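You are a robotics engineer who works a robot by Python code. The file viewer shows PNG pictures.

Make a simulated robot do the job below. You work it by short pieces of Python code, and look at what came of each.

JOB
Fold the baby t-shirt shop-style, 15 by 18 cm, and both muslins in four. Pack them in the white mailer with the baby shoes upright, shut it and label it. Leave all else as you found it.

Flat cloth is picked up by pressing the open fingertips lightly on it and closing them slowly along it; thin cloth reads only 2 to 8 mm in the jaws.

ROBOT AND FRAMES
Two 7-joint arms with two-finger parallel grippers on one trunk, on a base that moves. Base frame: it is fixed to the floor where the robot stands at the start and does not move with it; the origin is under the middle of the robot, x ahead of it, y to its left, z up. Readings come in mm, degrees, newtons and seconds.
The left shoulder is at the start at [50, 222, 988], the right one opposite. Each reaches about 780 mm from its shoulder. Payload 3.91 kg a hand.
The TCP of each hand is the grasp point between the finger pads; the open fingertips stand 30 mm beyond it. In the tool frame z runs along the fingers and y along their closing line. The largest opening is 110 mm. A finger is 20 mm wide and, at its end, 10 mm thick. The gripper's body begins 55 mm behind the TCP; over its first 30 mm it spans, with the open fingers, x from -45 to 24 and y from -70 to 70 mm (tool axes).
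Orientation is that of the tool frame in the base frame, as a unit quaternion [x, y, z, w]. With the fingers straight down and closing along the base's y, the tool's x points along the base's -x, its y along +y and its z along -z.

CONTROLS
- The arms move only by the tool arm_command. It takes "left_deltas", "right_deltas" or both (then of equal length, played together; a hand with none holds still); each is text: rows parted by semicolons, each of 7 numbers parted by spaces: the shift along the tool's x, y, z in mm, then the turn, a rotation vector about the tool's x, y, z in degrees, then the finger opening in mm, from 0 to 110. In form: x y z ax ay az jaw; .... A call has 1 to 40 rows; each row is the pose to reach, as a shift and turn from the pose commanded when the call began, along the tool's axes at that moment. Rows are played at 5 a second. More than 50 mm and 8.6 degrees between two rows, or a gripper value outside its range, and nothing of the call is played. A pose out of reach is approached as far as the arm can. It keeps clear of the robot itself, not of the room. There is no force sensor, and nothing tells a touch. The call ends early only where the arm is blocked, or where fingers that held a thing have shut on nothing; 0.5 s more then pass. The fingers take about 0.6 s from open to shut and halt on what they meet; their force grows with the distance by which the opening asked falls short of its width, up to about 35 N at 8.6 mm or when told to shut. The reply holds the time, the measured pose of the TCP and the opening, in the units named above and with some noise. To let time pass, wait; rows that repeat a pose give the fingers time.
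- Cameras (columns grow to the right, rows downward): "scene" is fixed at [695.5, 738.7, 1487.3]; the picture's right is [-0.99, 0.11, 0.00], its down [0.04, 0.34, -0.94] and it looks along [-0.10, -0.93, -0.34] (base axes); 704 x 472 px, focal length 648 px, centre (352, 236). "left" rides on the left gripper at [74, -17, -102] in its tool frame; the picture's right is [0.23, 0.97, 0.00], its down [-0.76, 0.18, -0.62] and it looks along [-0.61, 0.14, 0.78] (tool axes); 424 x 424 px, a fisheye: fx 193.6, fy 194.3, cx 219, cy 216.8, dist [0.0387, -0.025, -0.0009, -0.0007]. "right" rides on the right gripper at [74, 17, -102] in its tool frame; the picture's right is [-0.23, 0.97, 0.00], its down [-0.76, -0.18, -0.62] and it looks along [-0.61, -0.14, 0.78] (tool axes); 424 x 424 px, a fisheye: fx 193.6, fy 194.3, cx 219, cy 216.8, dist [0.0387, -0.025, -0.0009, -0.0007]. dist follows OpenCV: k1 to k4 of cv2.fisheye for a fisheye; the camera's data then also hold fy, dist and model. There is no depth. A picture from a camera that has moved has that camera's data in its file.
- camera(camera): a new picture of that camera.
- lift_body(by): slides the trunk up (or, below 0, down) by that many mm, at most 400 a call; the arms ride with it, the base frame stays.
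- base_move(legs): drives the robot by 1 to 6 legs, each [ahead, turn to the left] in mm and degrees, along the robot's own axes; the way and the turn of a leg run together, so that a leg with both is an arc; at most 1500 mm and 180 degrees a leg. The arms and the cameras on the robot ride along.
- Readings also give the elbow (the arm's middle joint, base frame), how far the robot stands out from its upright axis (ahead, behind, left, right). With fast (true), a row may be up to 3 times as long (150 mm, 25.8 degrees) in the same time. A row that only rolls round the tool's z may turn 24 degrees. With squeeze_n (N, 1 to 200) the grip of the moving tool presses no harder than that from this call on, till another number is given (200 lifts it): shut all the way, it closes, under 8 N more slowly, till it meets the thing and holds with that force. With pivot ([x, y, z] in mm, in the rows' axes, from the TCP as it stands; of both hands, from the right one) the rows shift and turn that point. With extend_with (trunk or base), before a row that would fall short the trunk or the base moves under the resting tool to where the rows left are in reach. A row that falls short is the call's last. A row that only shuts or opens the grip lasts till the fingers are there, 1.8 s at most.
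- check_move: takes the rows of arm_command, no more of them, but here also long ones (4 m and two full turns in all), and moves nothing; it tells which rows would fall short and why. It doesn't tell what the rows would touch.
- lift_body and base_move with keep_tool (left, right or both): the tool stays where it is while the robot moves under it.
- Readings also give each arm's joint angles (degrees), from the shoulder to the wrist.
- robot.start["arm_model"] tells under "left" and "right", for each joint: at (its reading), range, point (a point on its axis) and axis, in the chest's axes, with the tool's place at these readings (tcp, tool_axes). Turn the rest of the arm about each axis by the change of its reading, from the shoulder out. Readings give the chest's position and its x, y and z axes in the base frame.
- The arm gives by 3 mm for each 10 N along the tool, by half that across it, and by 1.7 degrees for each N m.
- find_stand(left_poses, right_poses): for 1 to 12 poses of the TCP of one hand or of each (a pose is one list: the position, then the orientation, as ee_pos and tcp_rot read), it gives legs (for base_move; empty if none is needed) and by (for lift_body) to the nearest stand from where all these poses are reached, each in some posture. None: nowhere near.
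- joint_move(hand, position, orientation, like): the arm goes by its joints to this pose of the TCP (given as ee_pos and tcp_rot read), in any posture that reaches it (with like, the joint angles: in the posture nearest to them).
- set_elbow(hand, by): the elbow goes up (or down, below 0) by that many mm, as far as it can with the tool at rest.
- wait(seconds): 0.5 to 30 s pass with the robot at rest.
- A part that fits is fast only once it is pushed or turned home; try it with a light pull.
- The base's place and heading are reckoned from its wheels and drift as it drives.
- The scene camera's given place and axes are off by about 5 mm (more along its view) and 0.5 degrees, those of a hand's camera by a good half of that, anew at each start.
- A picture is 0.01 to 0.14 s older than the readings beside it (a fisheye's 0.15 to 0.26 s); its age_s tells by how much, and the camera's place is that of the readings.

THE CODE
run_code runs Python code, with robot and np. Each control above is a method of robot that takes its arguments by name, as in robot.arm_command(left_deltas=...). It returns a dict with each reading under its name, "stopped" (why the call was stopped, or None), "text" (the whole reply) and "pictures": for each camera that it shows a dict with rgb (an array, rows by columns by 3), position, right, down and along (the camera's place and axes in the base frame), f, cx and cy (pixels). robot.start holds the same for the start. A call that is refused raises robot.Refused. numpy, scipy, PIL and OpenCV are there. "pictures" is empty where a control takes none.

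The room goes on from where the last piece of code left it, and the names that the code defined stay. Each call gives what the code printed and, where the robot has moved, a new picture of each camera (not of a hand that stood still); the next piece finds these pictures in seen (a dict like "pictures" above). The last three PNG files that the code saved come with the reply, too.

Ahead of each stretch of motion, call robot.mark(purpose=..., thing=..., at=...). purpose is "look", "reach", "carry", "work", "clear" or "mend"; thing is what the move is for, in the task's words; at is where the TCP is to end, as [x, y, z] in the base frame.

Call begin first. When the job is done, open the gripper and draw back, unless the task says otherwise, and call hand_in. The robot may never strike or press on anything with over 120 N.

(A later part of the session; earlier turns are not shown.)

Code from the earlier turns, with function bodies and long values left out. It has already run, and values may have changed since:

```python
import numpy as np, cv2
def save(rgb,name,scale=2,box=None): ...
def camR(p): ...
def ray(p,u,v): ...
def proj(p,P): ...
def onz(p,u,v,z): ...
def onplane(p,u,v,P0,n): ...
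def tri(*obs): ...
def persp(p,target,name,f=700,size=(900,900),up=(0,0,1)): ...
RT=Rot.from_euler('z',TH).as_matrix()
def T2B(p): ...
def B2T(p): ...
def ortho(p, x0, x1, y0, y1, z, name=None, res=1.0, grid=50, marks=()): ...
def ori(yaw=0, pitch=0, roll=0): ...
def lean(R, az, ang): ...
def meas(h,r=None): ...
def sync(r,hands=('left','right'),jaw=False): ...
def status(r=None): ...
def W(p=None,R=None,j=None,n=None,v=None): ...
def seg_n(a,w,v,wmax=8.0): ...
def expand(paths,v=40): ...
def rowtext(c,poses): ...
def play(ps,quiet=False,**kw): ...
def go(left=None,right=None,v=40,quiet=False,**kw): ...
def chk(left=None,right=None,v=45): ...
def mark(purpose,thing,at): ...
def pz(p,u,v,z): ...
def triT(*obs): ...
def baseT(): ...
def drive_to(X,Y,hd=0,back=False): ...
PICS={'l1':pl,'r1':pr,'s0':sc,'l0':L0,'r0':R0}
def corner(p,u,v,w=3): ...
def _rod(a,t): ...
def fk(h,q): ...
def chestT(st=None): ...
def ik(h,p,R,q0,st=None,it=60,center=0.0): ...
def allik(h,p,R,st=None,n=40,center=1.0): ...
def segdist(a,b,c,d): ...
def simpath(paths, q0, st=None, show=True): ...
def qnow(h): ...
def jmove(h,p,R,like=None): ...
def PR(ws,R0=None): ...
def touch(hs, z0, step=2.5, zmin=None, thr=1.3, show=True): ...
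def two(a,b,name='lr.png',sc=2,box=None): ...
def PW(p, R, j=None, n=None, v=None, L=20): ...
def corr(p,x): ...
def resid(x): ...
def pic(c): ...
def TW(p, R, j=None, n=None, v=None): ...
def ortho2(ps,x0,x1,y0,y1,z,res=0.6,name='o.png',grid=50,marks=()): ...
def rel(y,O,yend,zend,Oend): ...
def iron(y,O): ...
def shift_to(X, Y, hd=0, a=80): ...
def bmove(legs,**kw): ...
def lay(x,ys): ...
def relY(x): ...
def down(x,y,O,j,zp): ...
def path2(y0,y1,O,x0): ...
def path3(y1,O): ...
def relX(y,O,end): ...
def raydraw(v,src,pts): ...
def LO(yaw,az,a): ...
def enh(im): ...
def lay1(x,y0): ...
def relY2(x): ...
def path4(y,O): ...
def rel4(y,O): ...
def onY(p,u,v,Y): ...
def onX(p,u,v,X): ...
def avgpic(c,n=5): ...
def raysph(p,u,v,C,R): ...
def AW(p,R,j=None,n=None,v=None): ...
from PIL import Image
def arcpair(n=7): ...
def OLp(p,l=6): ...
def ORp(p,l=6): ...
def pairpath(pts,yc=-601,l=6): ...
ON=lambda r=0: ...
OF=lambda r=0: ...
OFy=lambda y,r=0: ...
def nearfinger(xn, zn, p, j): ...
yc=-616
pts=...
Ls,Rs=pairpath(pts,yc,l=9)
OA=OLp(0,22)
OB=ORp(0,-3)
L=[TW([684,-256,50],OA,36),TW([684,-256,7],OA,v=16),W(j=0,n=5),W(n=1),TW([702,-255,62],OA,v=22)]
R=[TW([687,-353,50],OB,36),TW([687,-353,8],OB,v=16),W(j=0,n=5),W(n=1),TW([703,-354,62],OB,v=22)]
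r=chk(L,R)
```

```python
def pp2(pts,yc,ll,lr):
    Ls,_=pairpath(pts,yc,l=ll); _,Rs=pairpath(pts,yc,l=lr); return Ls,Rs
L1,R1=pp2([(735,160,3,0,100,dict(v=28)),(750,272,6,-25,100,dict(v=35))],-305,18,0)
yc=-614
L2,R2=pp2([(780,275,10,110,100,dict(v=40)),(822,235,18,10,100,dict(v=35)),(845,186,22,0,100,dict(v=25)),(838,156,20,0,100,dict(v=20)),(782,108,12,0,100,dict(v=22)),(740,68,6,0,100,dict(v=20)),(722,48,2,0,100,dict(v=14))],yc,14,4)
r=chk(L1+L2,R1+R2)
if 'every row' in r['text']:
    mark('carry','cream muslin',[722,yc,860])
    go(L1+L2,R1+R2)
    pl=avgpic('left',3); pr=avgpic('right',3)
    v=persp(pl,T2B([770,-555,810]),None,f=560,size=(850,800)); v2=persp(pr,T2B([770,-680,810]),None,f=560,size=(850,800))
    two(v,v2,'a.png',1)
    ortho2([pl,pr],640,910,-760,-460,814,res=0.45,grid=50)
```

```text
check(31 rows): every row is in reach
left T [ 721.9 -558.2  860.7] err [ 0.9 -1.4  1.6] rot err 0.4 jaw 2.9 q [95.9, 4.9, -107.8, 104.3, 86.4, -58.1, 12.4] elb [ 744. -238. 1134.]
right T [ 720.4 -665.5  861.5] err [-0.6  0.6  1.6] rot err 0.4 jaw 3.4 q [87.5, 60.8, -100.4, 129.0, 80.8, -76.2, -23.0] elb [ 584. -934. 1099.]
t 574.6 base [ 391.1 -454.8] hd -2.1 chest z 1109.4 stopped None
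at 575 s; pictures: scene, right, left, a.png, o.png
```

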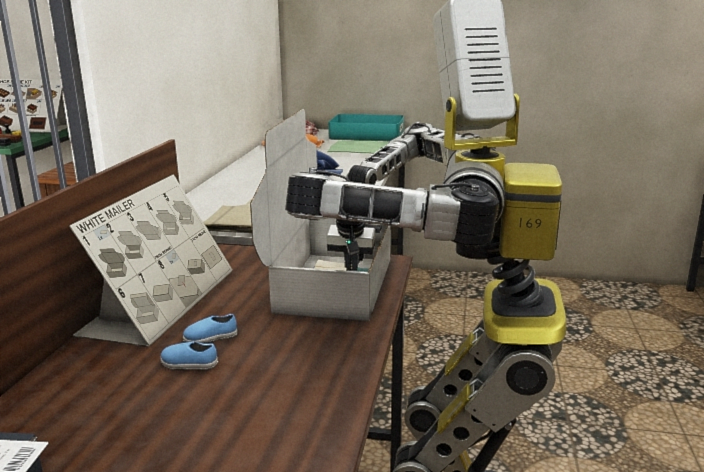

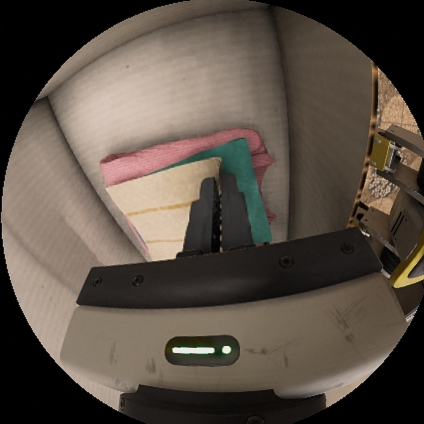

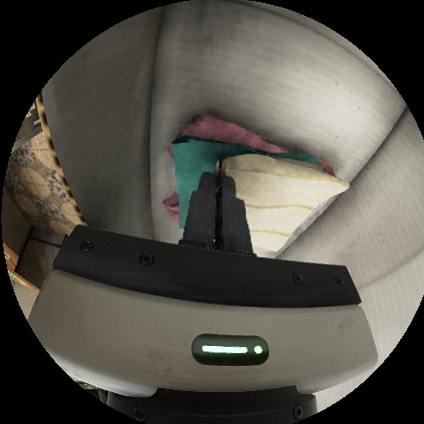

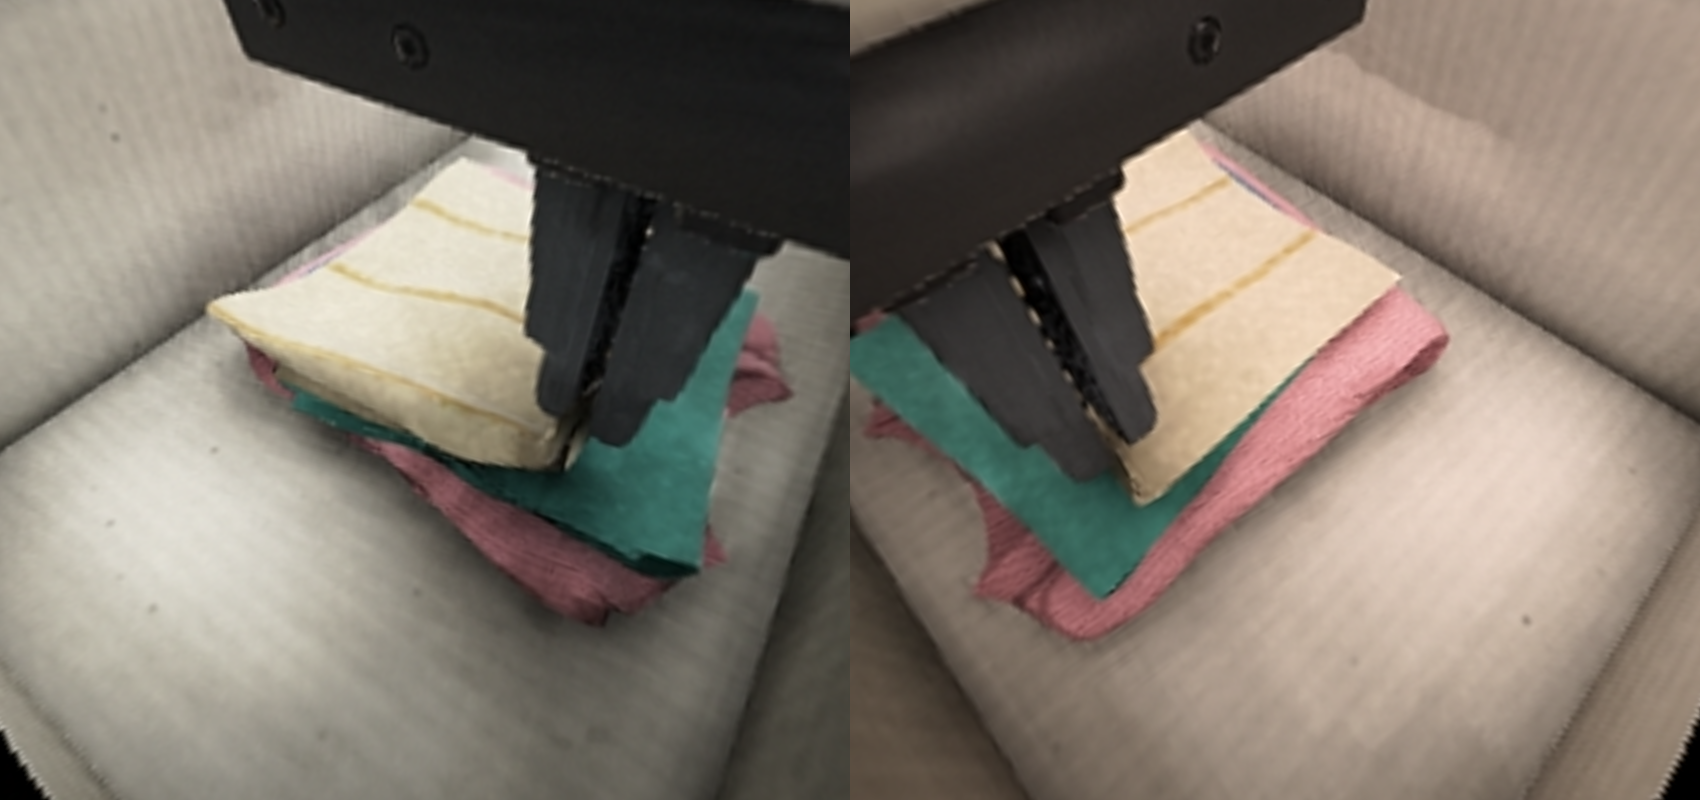

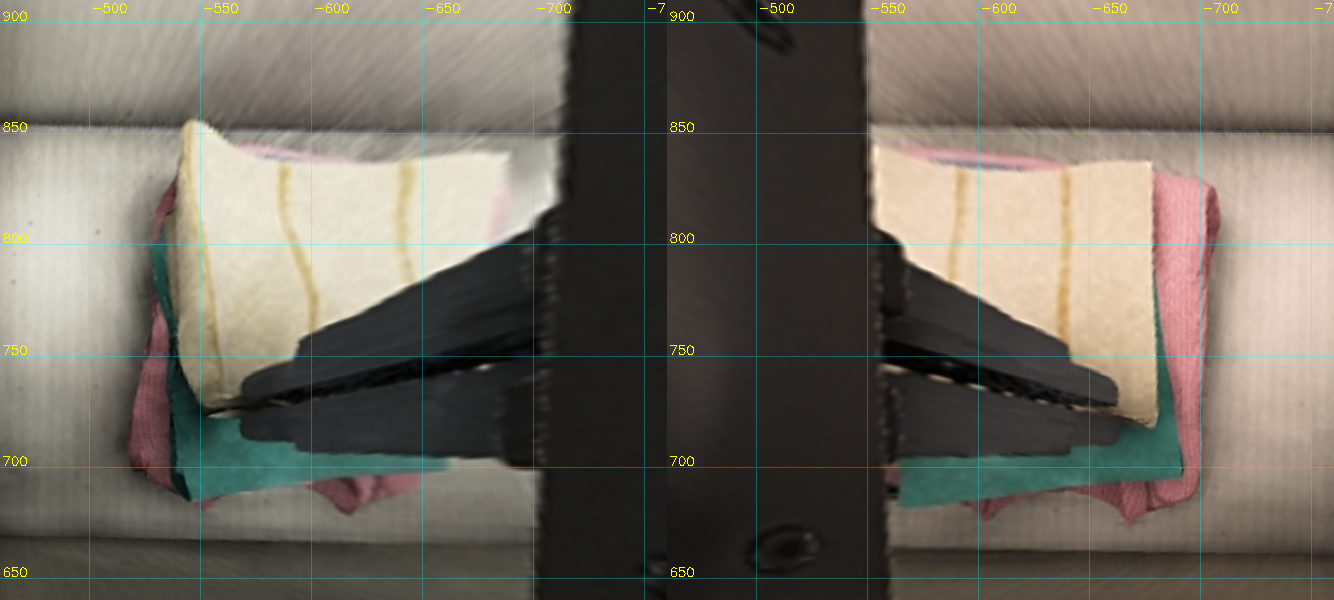

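```python
pts=[(714,48,-2,0,100,dict(j=20,n=2)),(699,44,-9,0,100,dict(j=22,n=2)),(690,35,-14,0,100,dict(j=20,n=2)),(690,28,-15,0,100,dict(j=20,n=2)),(696,66,-12,0,104,dict(j=24,v=22)),(745,200,0,30,150,dict(j=90))]
Ls,Rs=pp2(pts,yc,14,4)
r=chk(Ls,Rs)
if 'every row' in r['text']:
    mark('clear','cream muslin',[745,yc+30,1010])
    go(Ls,Rs)
    pl=avgpic('left',3); pr=avgpic('right',3); PICS['l41']=pl;PICS['r41']=pr
    ortho2([pl,pr],650,910,-760,-460,816,res=0.38,grid=50)
    v=persp(pl,T2B([770,-580,810]),None,f=1200,size=(850,800)); v2=persp(pr,T2B([770,-650,810]),None,f=1200,size=(850,800))
    two(v,v2,'a.png',1)
```

```text
check(14 rows): every row is in reach
left T [ 745.3 -501.3 1011.4] err [0.3 0.5 0.3] rot err 0.1 jaw 89.8 q [108.7, 18.7, -93.2, 106.8, 108.0, -73.6, -0.7] elb [ 723. -167. 1201.]
right T [ 744.9 -661.3 1013.4] err [-0.1 -0.2  1.5] rot err 0.2 jaw 90.4 q [106.1, 56.0, -89.4, 120.0, 106.8, -93.9, -26.7] elb [ 599. -920. 1160.]
t 578.0 base [ 391.1 -454.8] hd -2.1 chest z 1109.5 stopped None
at 578 s; pictures: scene, right, left, o.png, a.png
```

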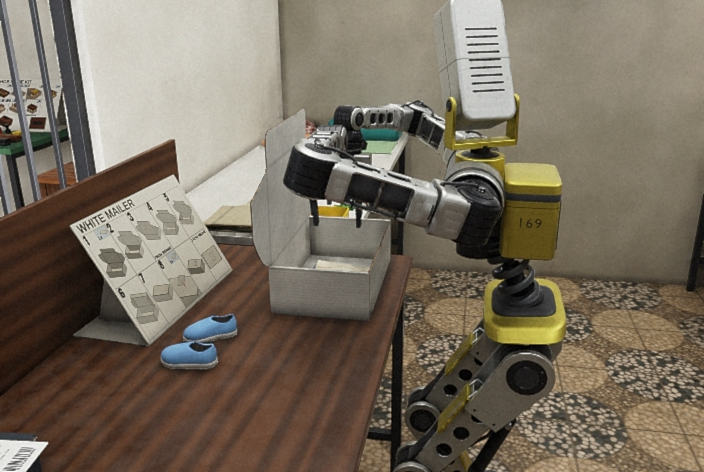

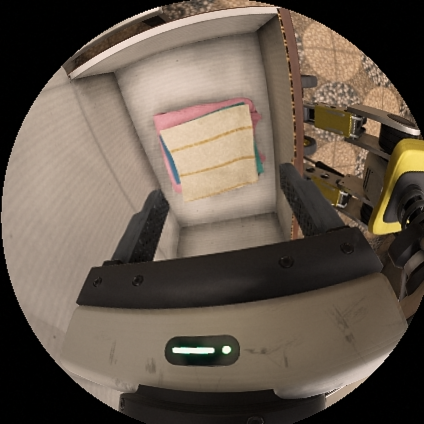

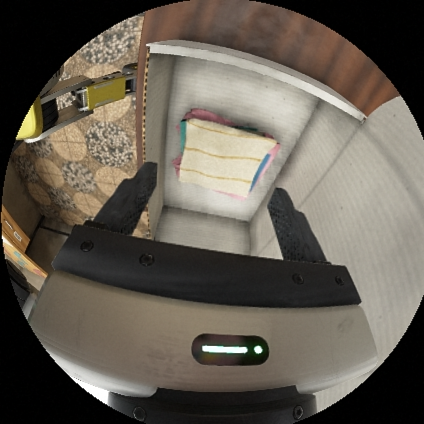

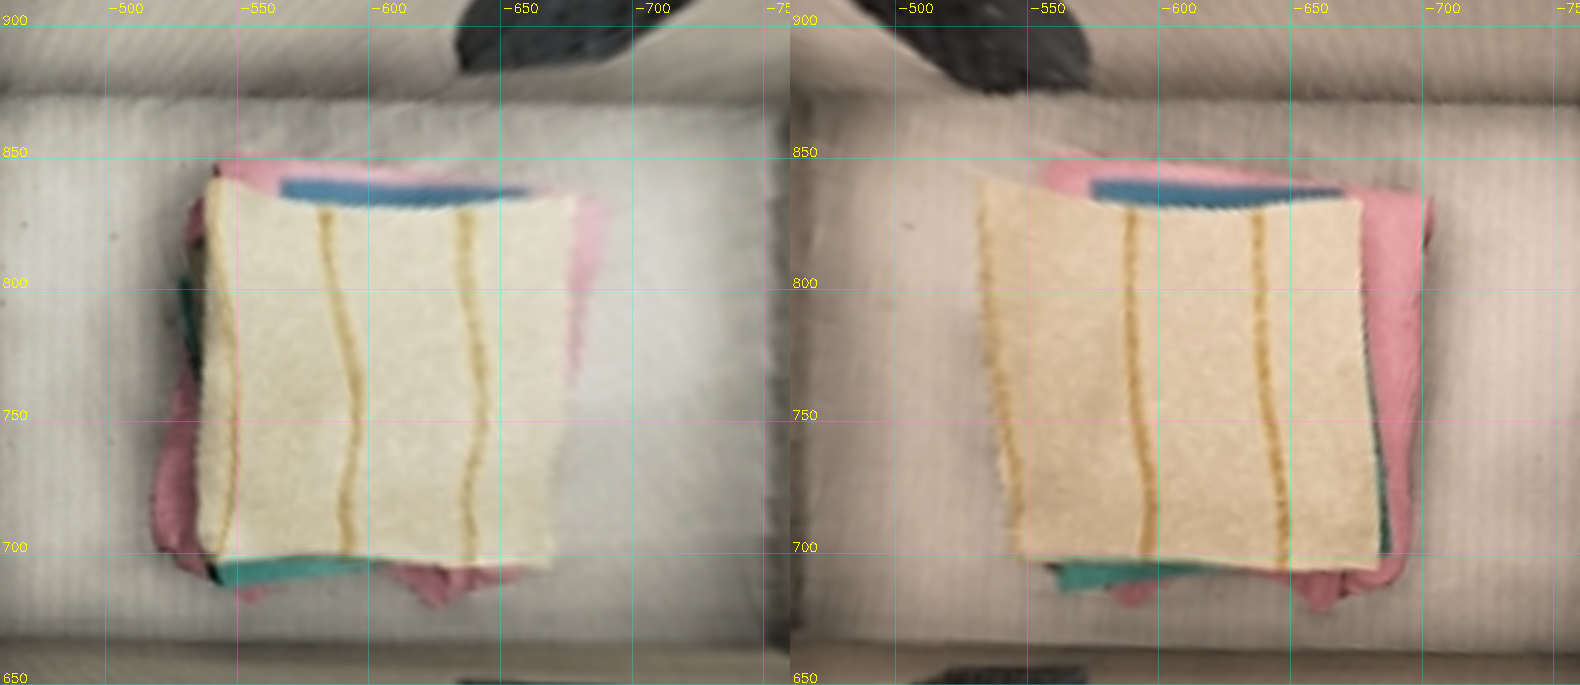

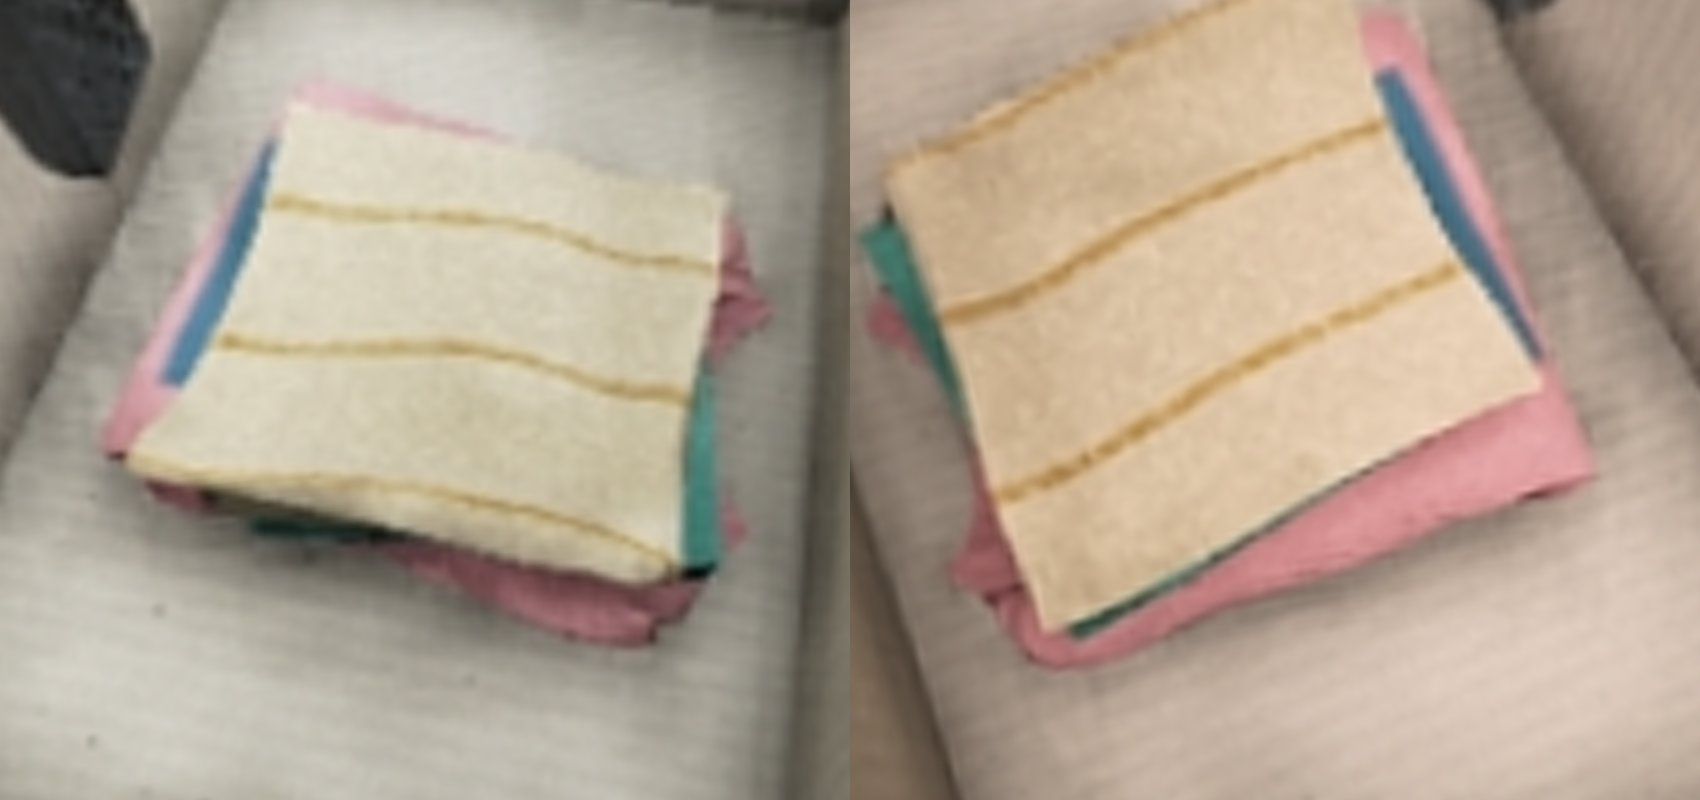

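```python
L=[TW([780,-340,200],ori(-45,0,-5),80),TW([935,-205,170],ori(0,6,0),80)]
r=chk(L,None)
if 'every row' in r['text']:
    mark('reach','baby shoe',[975,-185,840])
    go(L,None,v=45)
    pl=avgpic('left',6); PICS['l42']=pl
    a=ortho(pl,890,1110,-400,-110,786,'/tmp/_a.bmp',res=0.35,grid=20); b=ortho(pl,890,1110,-400,-110,830,'/tmp/_a.bmp',res=0.35,grid=20)
    Image.fromarray(np.hstack([a,b])).save('a.png')
    print(B2T(pl['position']))
    save(pl['rgb'],'b.png',2)
```

```text
check(12 rows): every row is in reach
left T [ 932.2 -205.   981.8] err [ 0.3  0.  -0. ] rot err 0.3 jaw 79.8 q [110.9, 43.6, -110.9, 81.1, 102.4, -81.7, 36.7] elb [ 670.  -50. 1183.]
right T [ 744.9 -661.4 1013.1] err [-0.1 -0.3  1.2] rot err 0.2 jaw 90.4 q [106.2, 56.0, -89.4, 119.9, 106.9, -94.0, -26.7] elb [ 599. -920. 1160.]
t 581.0 base [ 391.1 -454.8] hd -2.1 chest z 1108.3 stopped None
[ 849.  -218.8 1075.6]
at 581 s; pictures: scene, left, a.png, b.png
```

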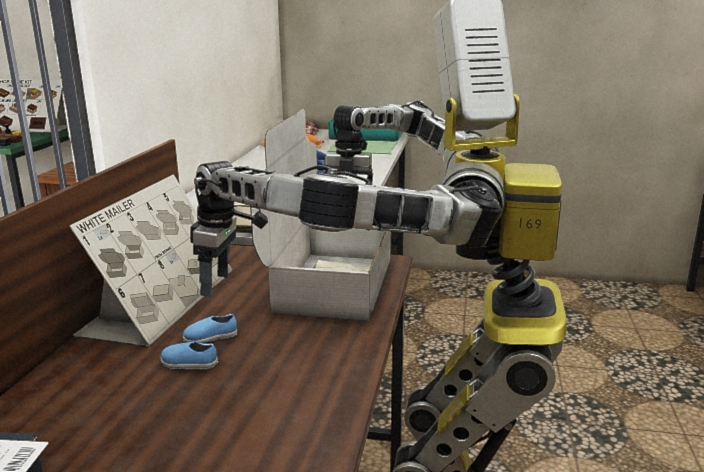

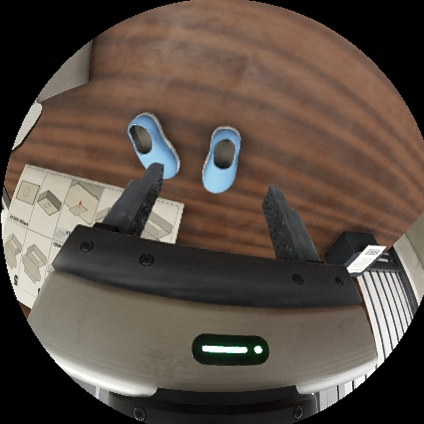

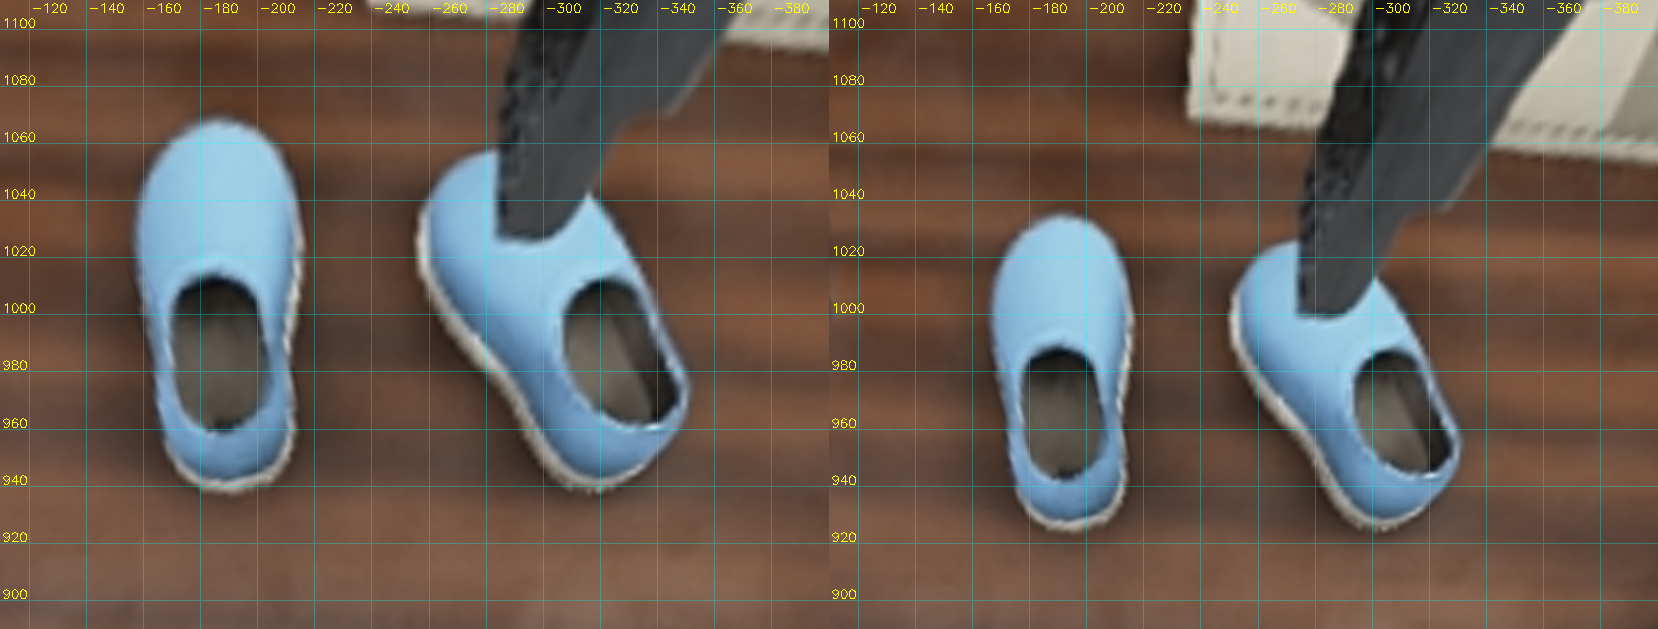

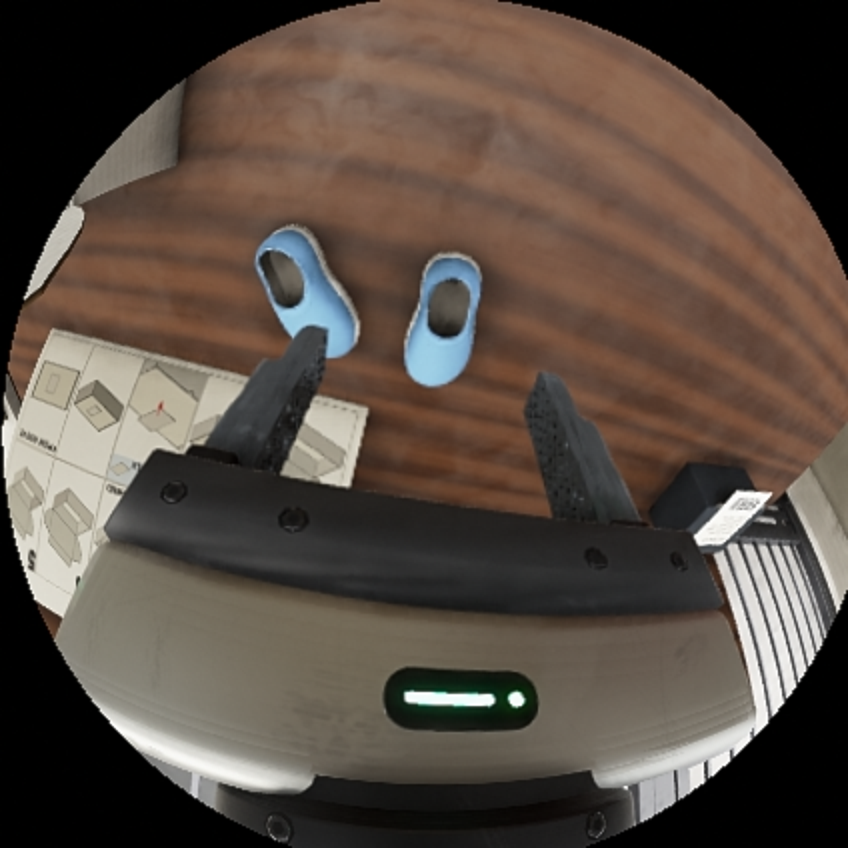

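```python
ps=avgpic('scene',12); PICS['s42']=ps
v=persp(pl,T2B([1150,-450,860]),'a.png',f=1100,size=(1500,1000))
v=persp(ps,T2B([1190,-450,900]),'b.png',f=4800,size=(1300,1200))
v=persp(PICS['l25'],T2B([1200,-450,920]),'c.png',f=1300,size=(1300,900))
```

```text
at 581 s; pictures: a.png, b.png, c.png
```

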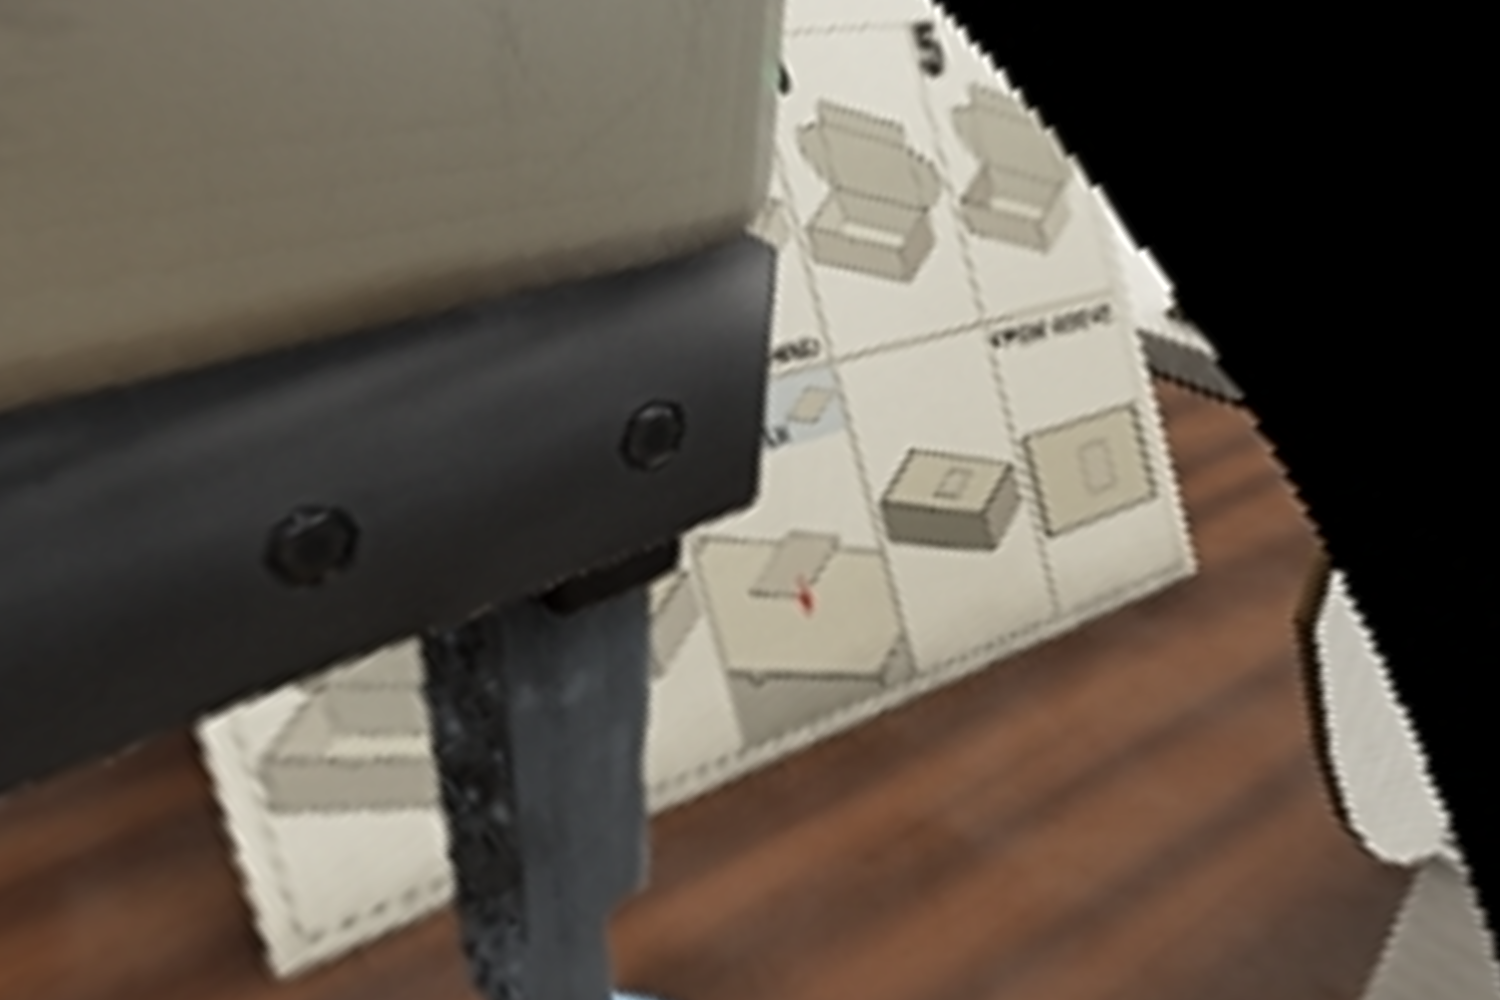

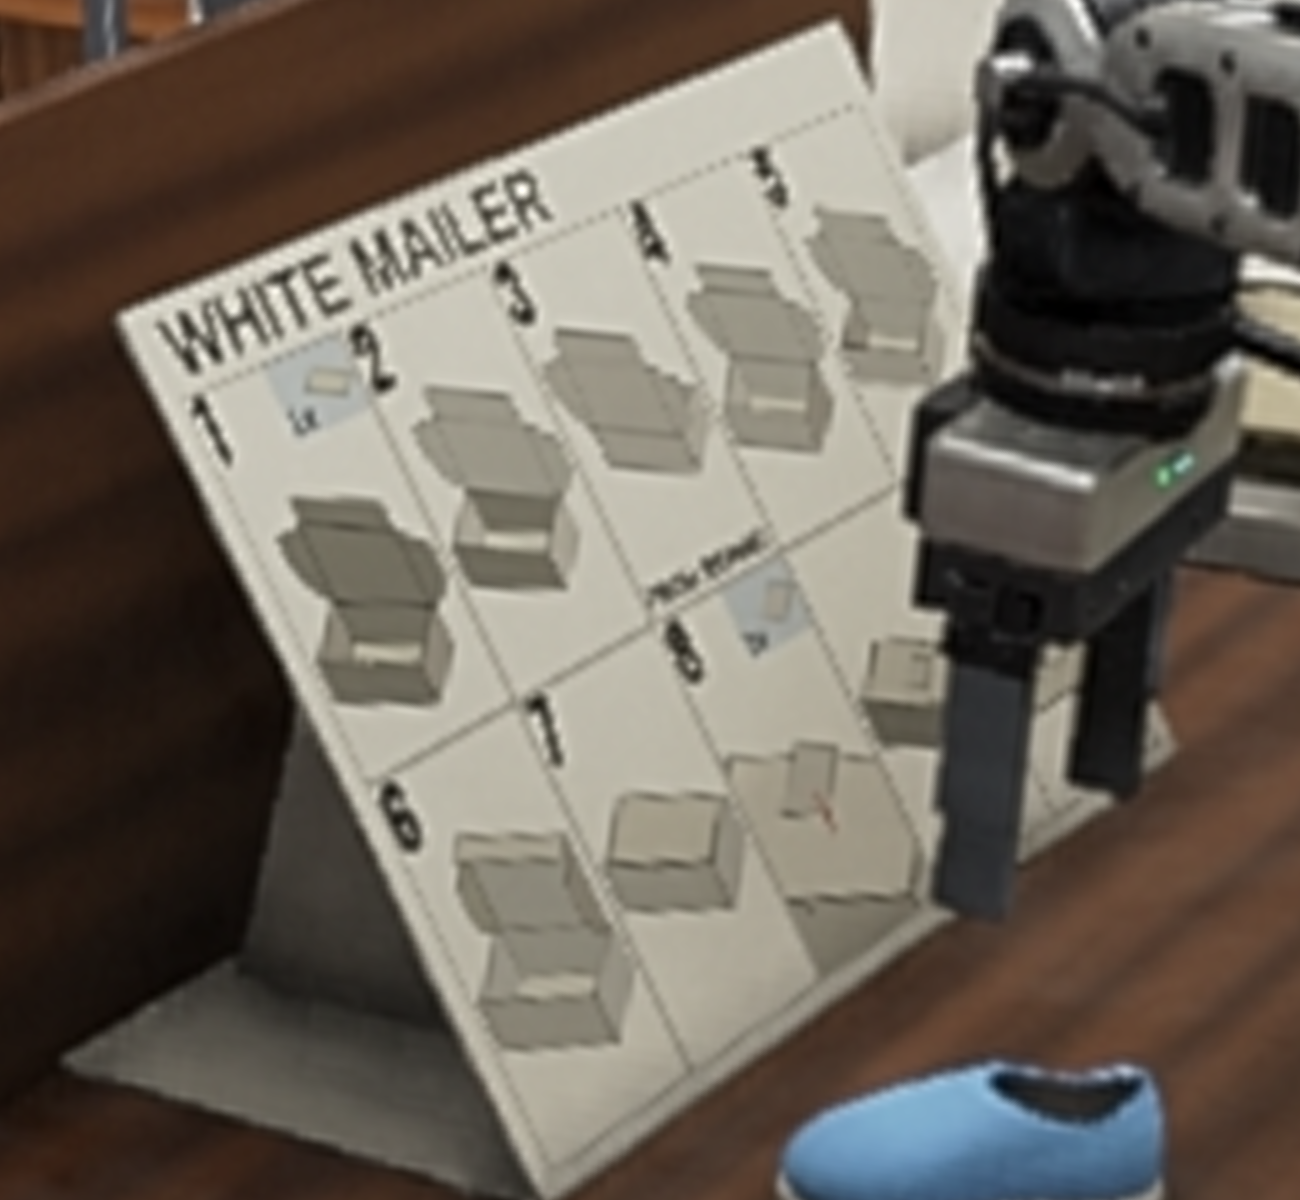

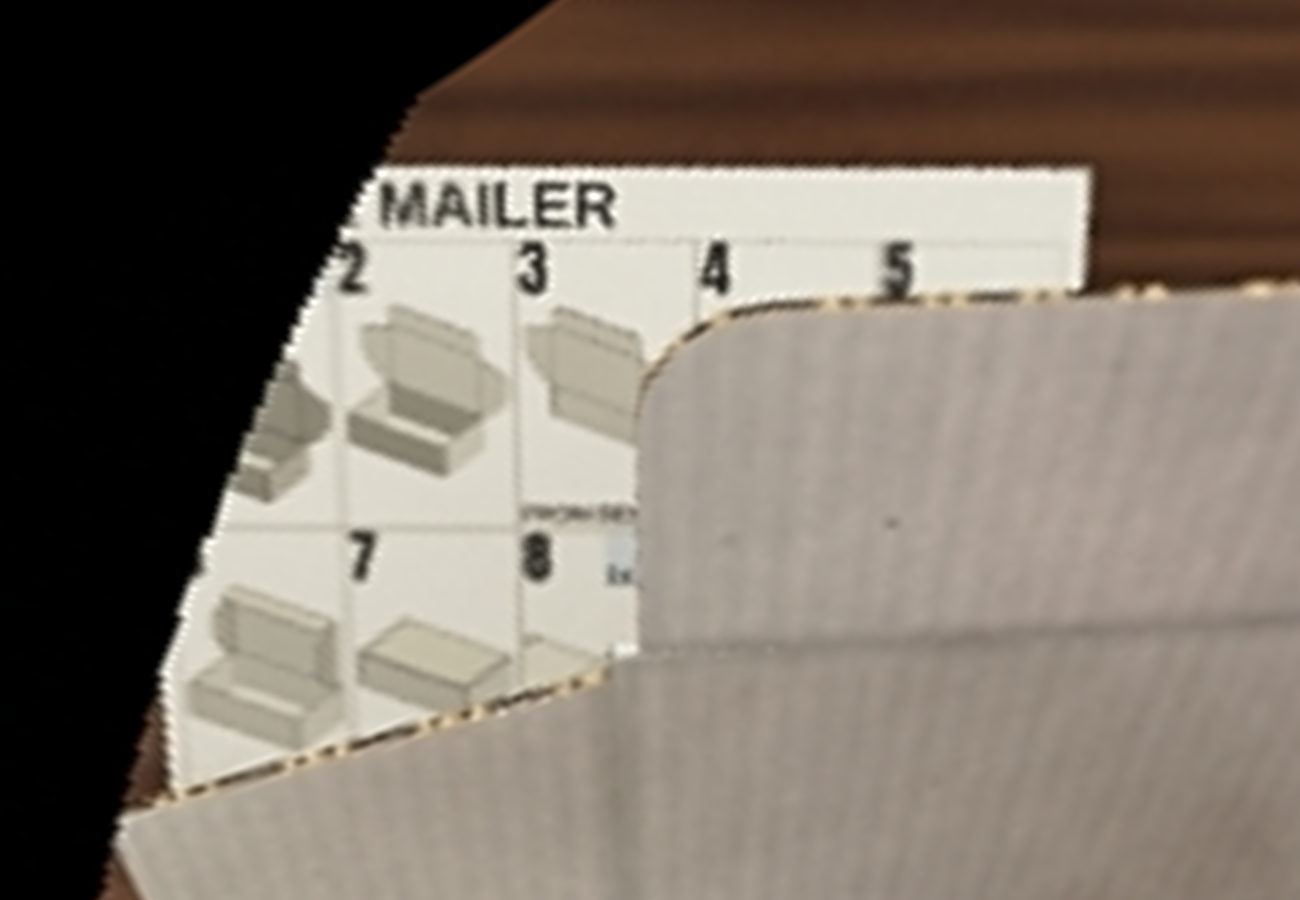

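```python
O0=ori(1,0,0)
L=[TW([974,-190,85],O0,66),TW([974,-190,28],O0,v=20),W(j=0,n=3),W(n=1),TW([974,-190,50],O0,v=12)]
r=chk(L,None)
if 'every row' in r['text']:
    go(L,None,squeeze_n=12)
    pl=avgpic('left',2); ps=avgpic('scene',3)
    v=persp(pl,T2B([990,-190,830]),'a.png',f=800,size=(800,800))
    v3=persp(ps,T2B([990,-190,850]),'c.png',f=4500,size=(900,700))
```

```text
check(12 rows): every row is in reach
left T [ 974.  -190.1  862.2] err [ 0.  -0.1  0.2] rot err 0.4 jaw 37.9 q [94.5, 33.7, -112.0, 58.3, 103.6, -75.4, 25.0] elb [ 710.  -93. 1119.]
right T [ 744.9 -661.4 1013.1] err [-0.1 -0.3  1.2] rot err 0.2 jaw 90.4 q [106.4, 55.9, -89.3, 119.8, 107.1, -94.2, -26.8] elb [ 599. -920. 1159.]
t 586.0 base [ 391.1 -454.8] hd -2.1 chest z 1106.8 stopped None
at 586 s; pictures: scene, left, a.png, c.png
```

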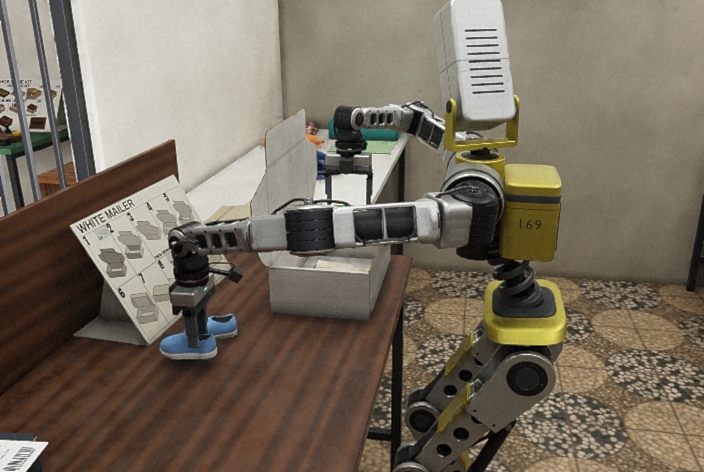

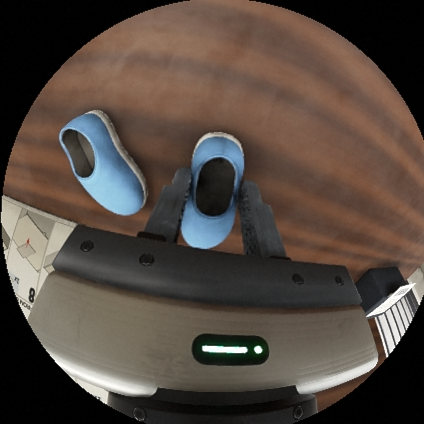

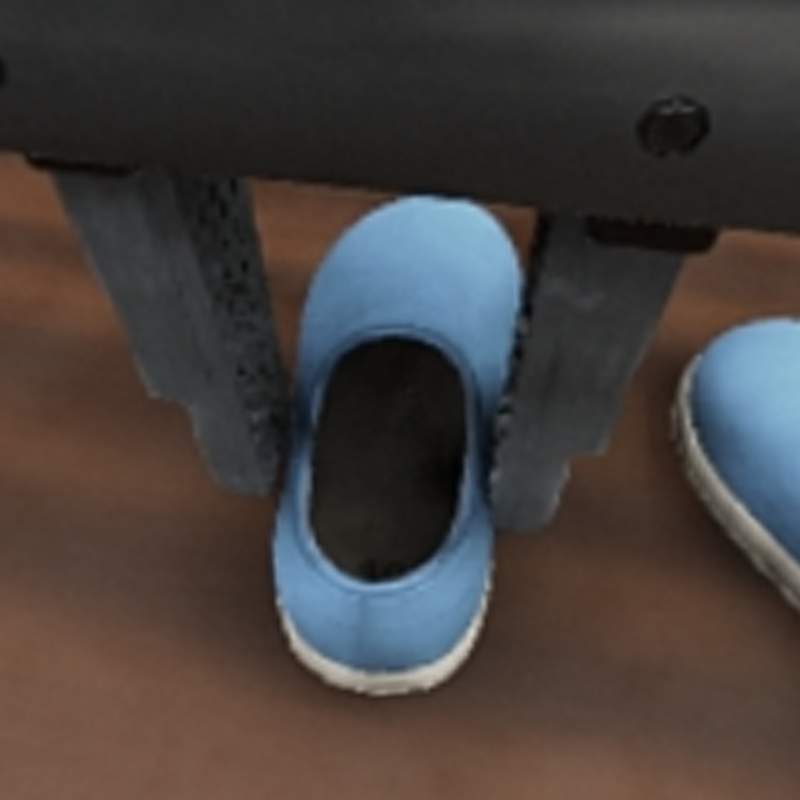

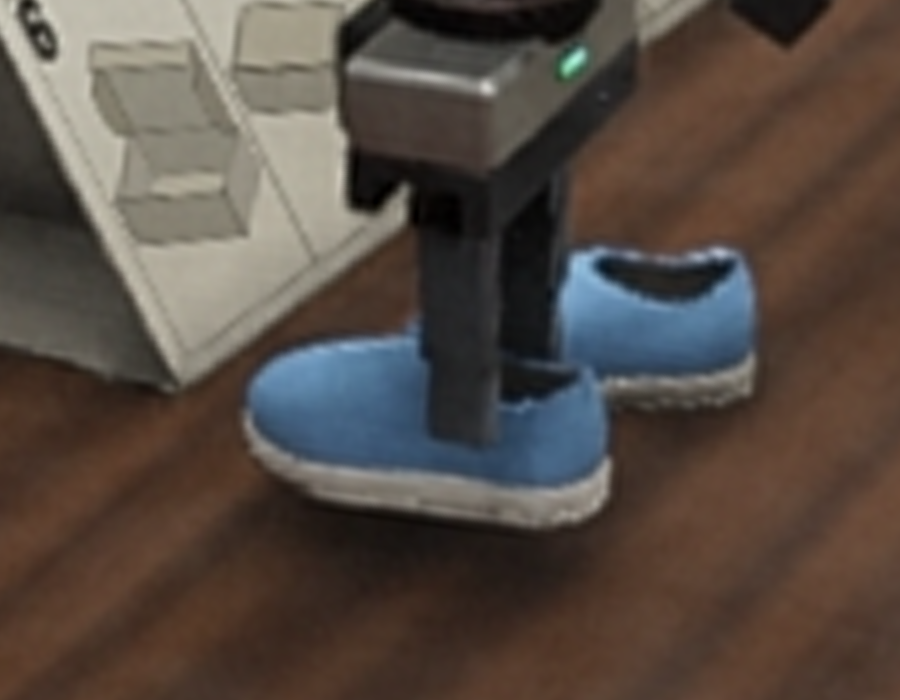

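```python
O1=ori(-1,0,0)
L=[TW([950,-190,120],O0),TW([790,-230,175],O0),TW([748,-380,178],O1),TW([745,-486,165],O1),TW([745,-488,110],O1,v=28)]
r=chk(L,None)
if 'every row' in r['text']:
    mark('carry','baby shoe',[745,-488,845])
    go(L,None,v=42)
    pl=avgpic('left',3)
    a=ortho(pl,640,910,-600,-400,790,'/tmp/_a.bmp',res=0.35,grid=20); b=ortho(pl,640,910,-600,-400,897,'/tmp/_a.bmp',res=0.35,grid=20)
    Image.fromarray(np.hstack([a,b])).save('a.png')
```

```text
check(15 rows): every row is in reach
left T [ 744.1 -487.9  921.3] err [-0.9  0.1 -0.7] rot err 0.2 jaw 37.9 q [108.9, 9.5, -108.7, 104.2, 105.3, -71.2, 90.1] elb [ 731. -213. 1200.]
right T [ 745.  -661.2 1013.1] err [-0.  -0.2  1.2] rot err 0.2 jaw 90.4 q [106.1, 56.0, -89.5, 120.0, 106.7, -93.9, -26.7] elb [ 599. -920. 1160.]
t 589.6 base [ 391.1 -454.8] hd -2.1 chest z 1109.4 stopped None
at 590 s; pictures: scene, left, a.png
```

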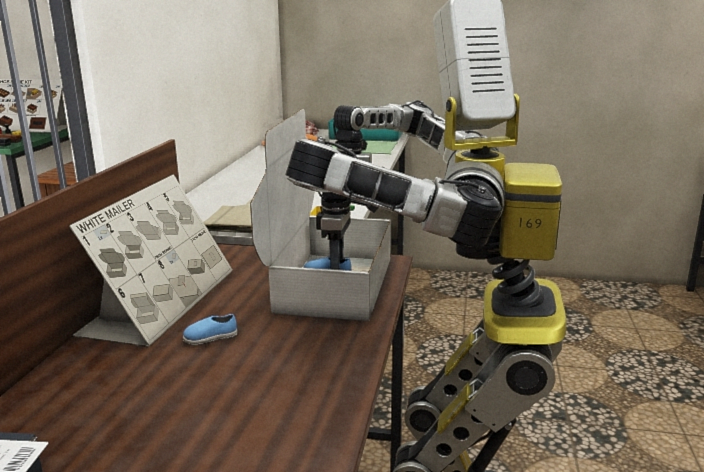

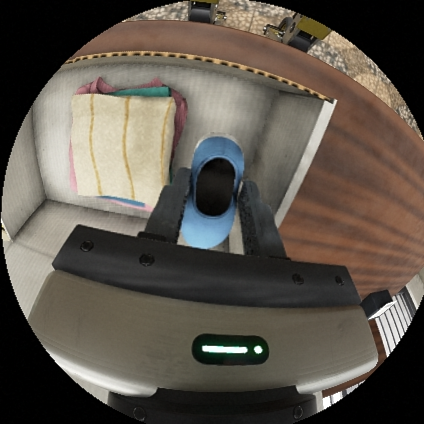

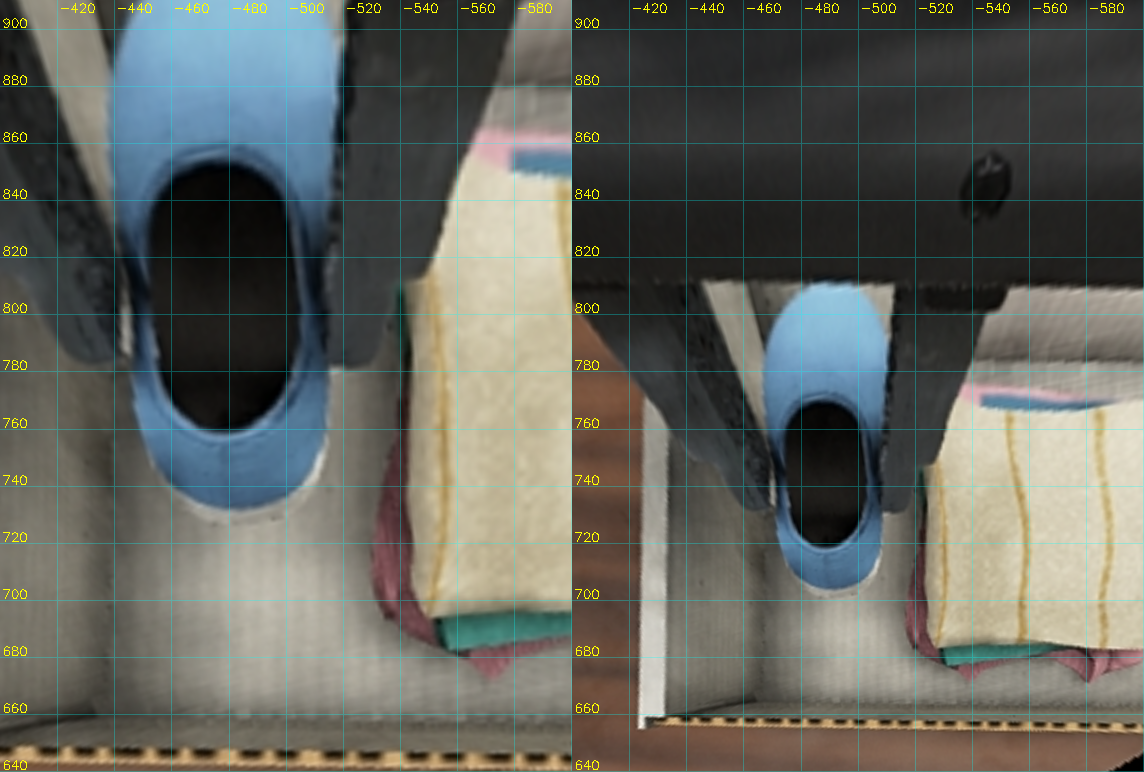

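```python
L=[TW([745,-491,45],O1,v=22),TW([745,-491,33.5],O1,n=2),W(n=1),W(j=50,n=2),TW([745,-489,150],O1,52,v=32)]
r=chk(L,None)
if 'every row' in r['text']:
    go(L,None)
    pl=avgpic('left',2)
    O2=ori(-157,0,0)
    L=[TW([770,-340,185],ori(-60,0,0),66),TW([900,-215,170],ori(-125,0,0),66),TW([975,-270,140],O2,66)]
    r=chk(L,None)
    ps_=expand({'left':L})
    simpath({h:ps_[h][::3]+ps_[h][-1:]+[(TW([975,-306,28],O2)['p'],O2)] for h in ps_},{'left':qnow('left')})
```

```text
check(12 rows): every row is in reach
left T [ 744.5 -489.3  962.6] err [-0.5 -0.3  0.6] rot err 0.1 jaw 53.0 q [112.8, 10.4, -104.8, 103.4, 110.0, -75.4, 88.5] elb [ 723. -209. 1219.]
right T [ 745.  -661.3 1013. ] err [ 0.  -0.2  1.1] rot err 0.2 jaw 90.4 q [106.2, 56.0, -89.4, 119.9, 106.9, -94.0, -26.8] elb [ 599. -920. 1160.]
t 592.7 base [ 391.1 -454.8] hd -2.1 chest z 1108.6 stopped None
check(21 rows): every row is in reach
0  l e0 q[107, 15, -99, 106, 105, -82, 82] el[729, -185, 1193]
1  l e0 q[110, 26, -100, 111, 106, -83, 54] el[712, -131, 1199]
2  l e0 q[113, 36, -101, 114, 108, -85, 25] el[686, -82, 1203]
3  l e0 q[113, 43, -104, 110, 107, -86, -7] el[669, -55, 1196]
4  l e0 q[112, 45, -105, 101, 105, -88, -40] el[664, -44, 1186]
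5  l e0 q[109, 46, -106, 90, 103, -88, -74] el[665, -42, 1177]
6  l e0 q[104, 36, -104, 74, 102, -88, -103] el[698, -82, 1164]
7  l e0 q[99, 27, -102, 59, 101, -88, -124] el[723, -129, 1149]
8  l e0 q[83, 21, -93, 55, 88, -82, -121] el[733, -155, 1072]
at 593 s; pictures: scene, left
```

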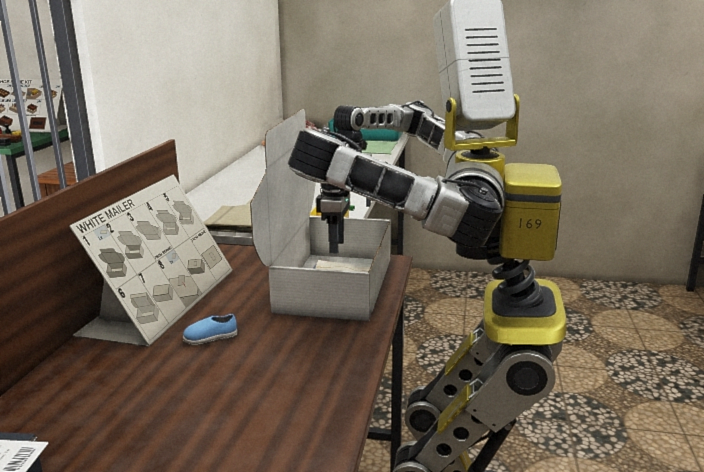

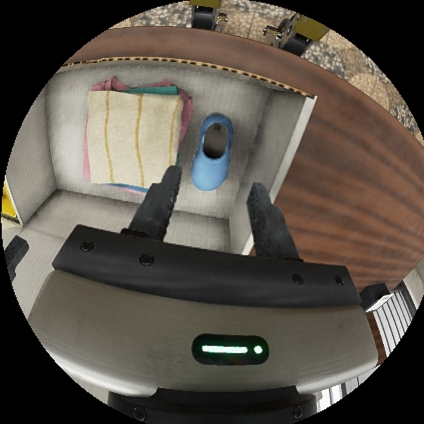

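```python
def front(p,X0,y0,y1,z0,z1,res=1.0,slope=0.0,zref=897,grid=50):
    zs=np.arange(z1,z0,-res); ys=np.arange(y1,y0,-res); Z,Y=np.meshgrid(zs,ys,indexing='ij')
    P=np.stack([X0+slope*(Z-zref),Y,Z],-1)@RT.T
    uv=proj(p,P).astype(np.float32); im=cv2.remap(np.asarray(p['rgb']).astype(np.uint8),uv[...,0],uv[...,1],cv2.INTER_CUBIC); ov=im.copy()
    for z in range(int(np.ceil(z0/grid))*grid,int(z1),grid):
        r=int((z1-z)/res); cv2.line(ov,(0,r),(im.shape[1],r),(0,255,255),1); cv2.putText(im,str(z),(2,r-2),0,0.42,(255,255,0),1)
    for y in range(int(np.ceil(y0/grid))*grid,int(y1),grid):
        c=int((y1-y)/res); cv2.line(ov,(c,0),(c,im.shape[0]),(0,255,255),1); cv2.putText(im,str(y),(c+2,12),0,0.42,(255,255,0),1)
    return cv2.addWeighted(ov,0.3,im,0.7,0)
Image.fromarray(np.vstack([np.hstack([front(PICS[k],903,-950,-250,850,1290,0.85) for k in ('l25','r25')]),np.hstack([front(PICS[k],897,-950,-250,850,1290,0.85) for k in ('l38','r38')])])).save('a.png')
print([B2T(PICS[k]['position']).round() for k in ('l25','r25','l38','r38')])
v3=persp(PICS['s42'],T2B([900,-600,1050]),'c.png',f=2800,size=(700,1000))
```

```text
[array([ 735., -418., 1327.]), array([ 732., -785., 1327.]), array([ 730., -359., 1170.]), array([ 715., -648., 1171.])]
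at 593 s; pictures: a.png, c.png
```

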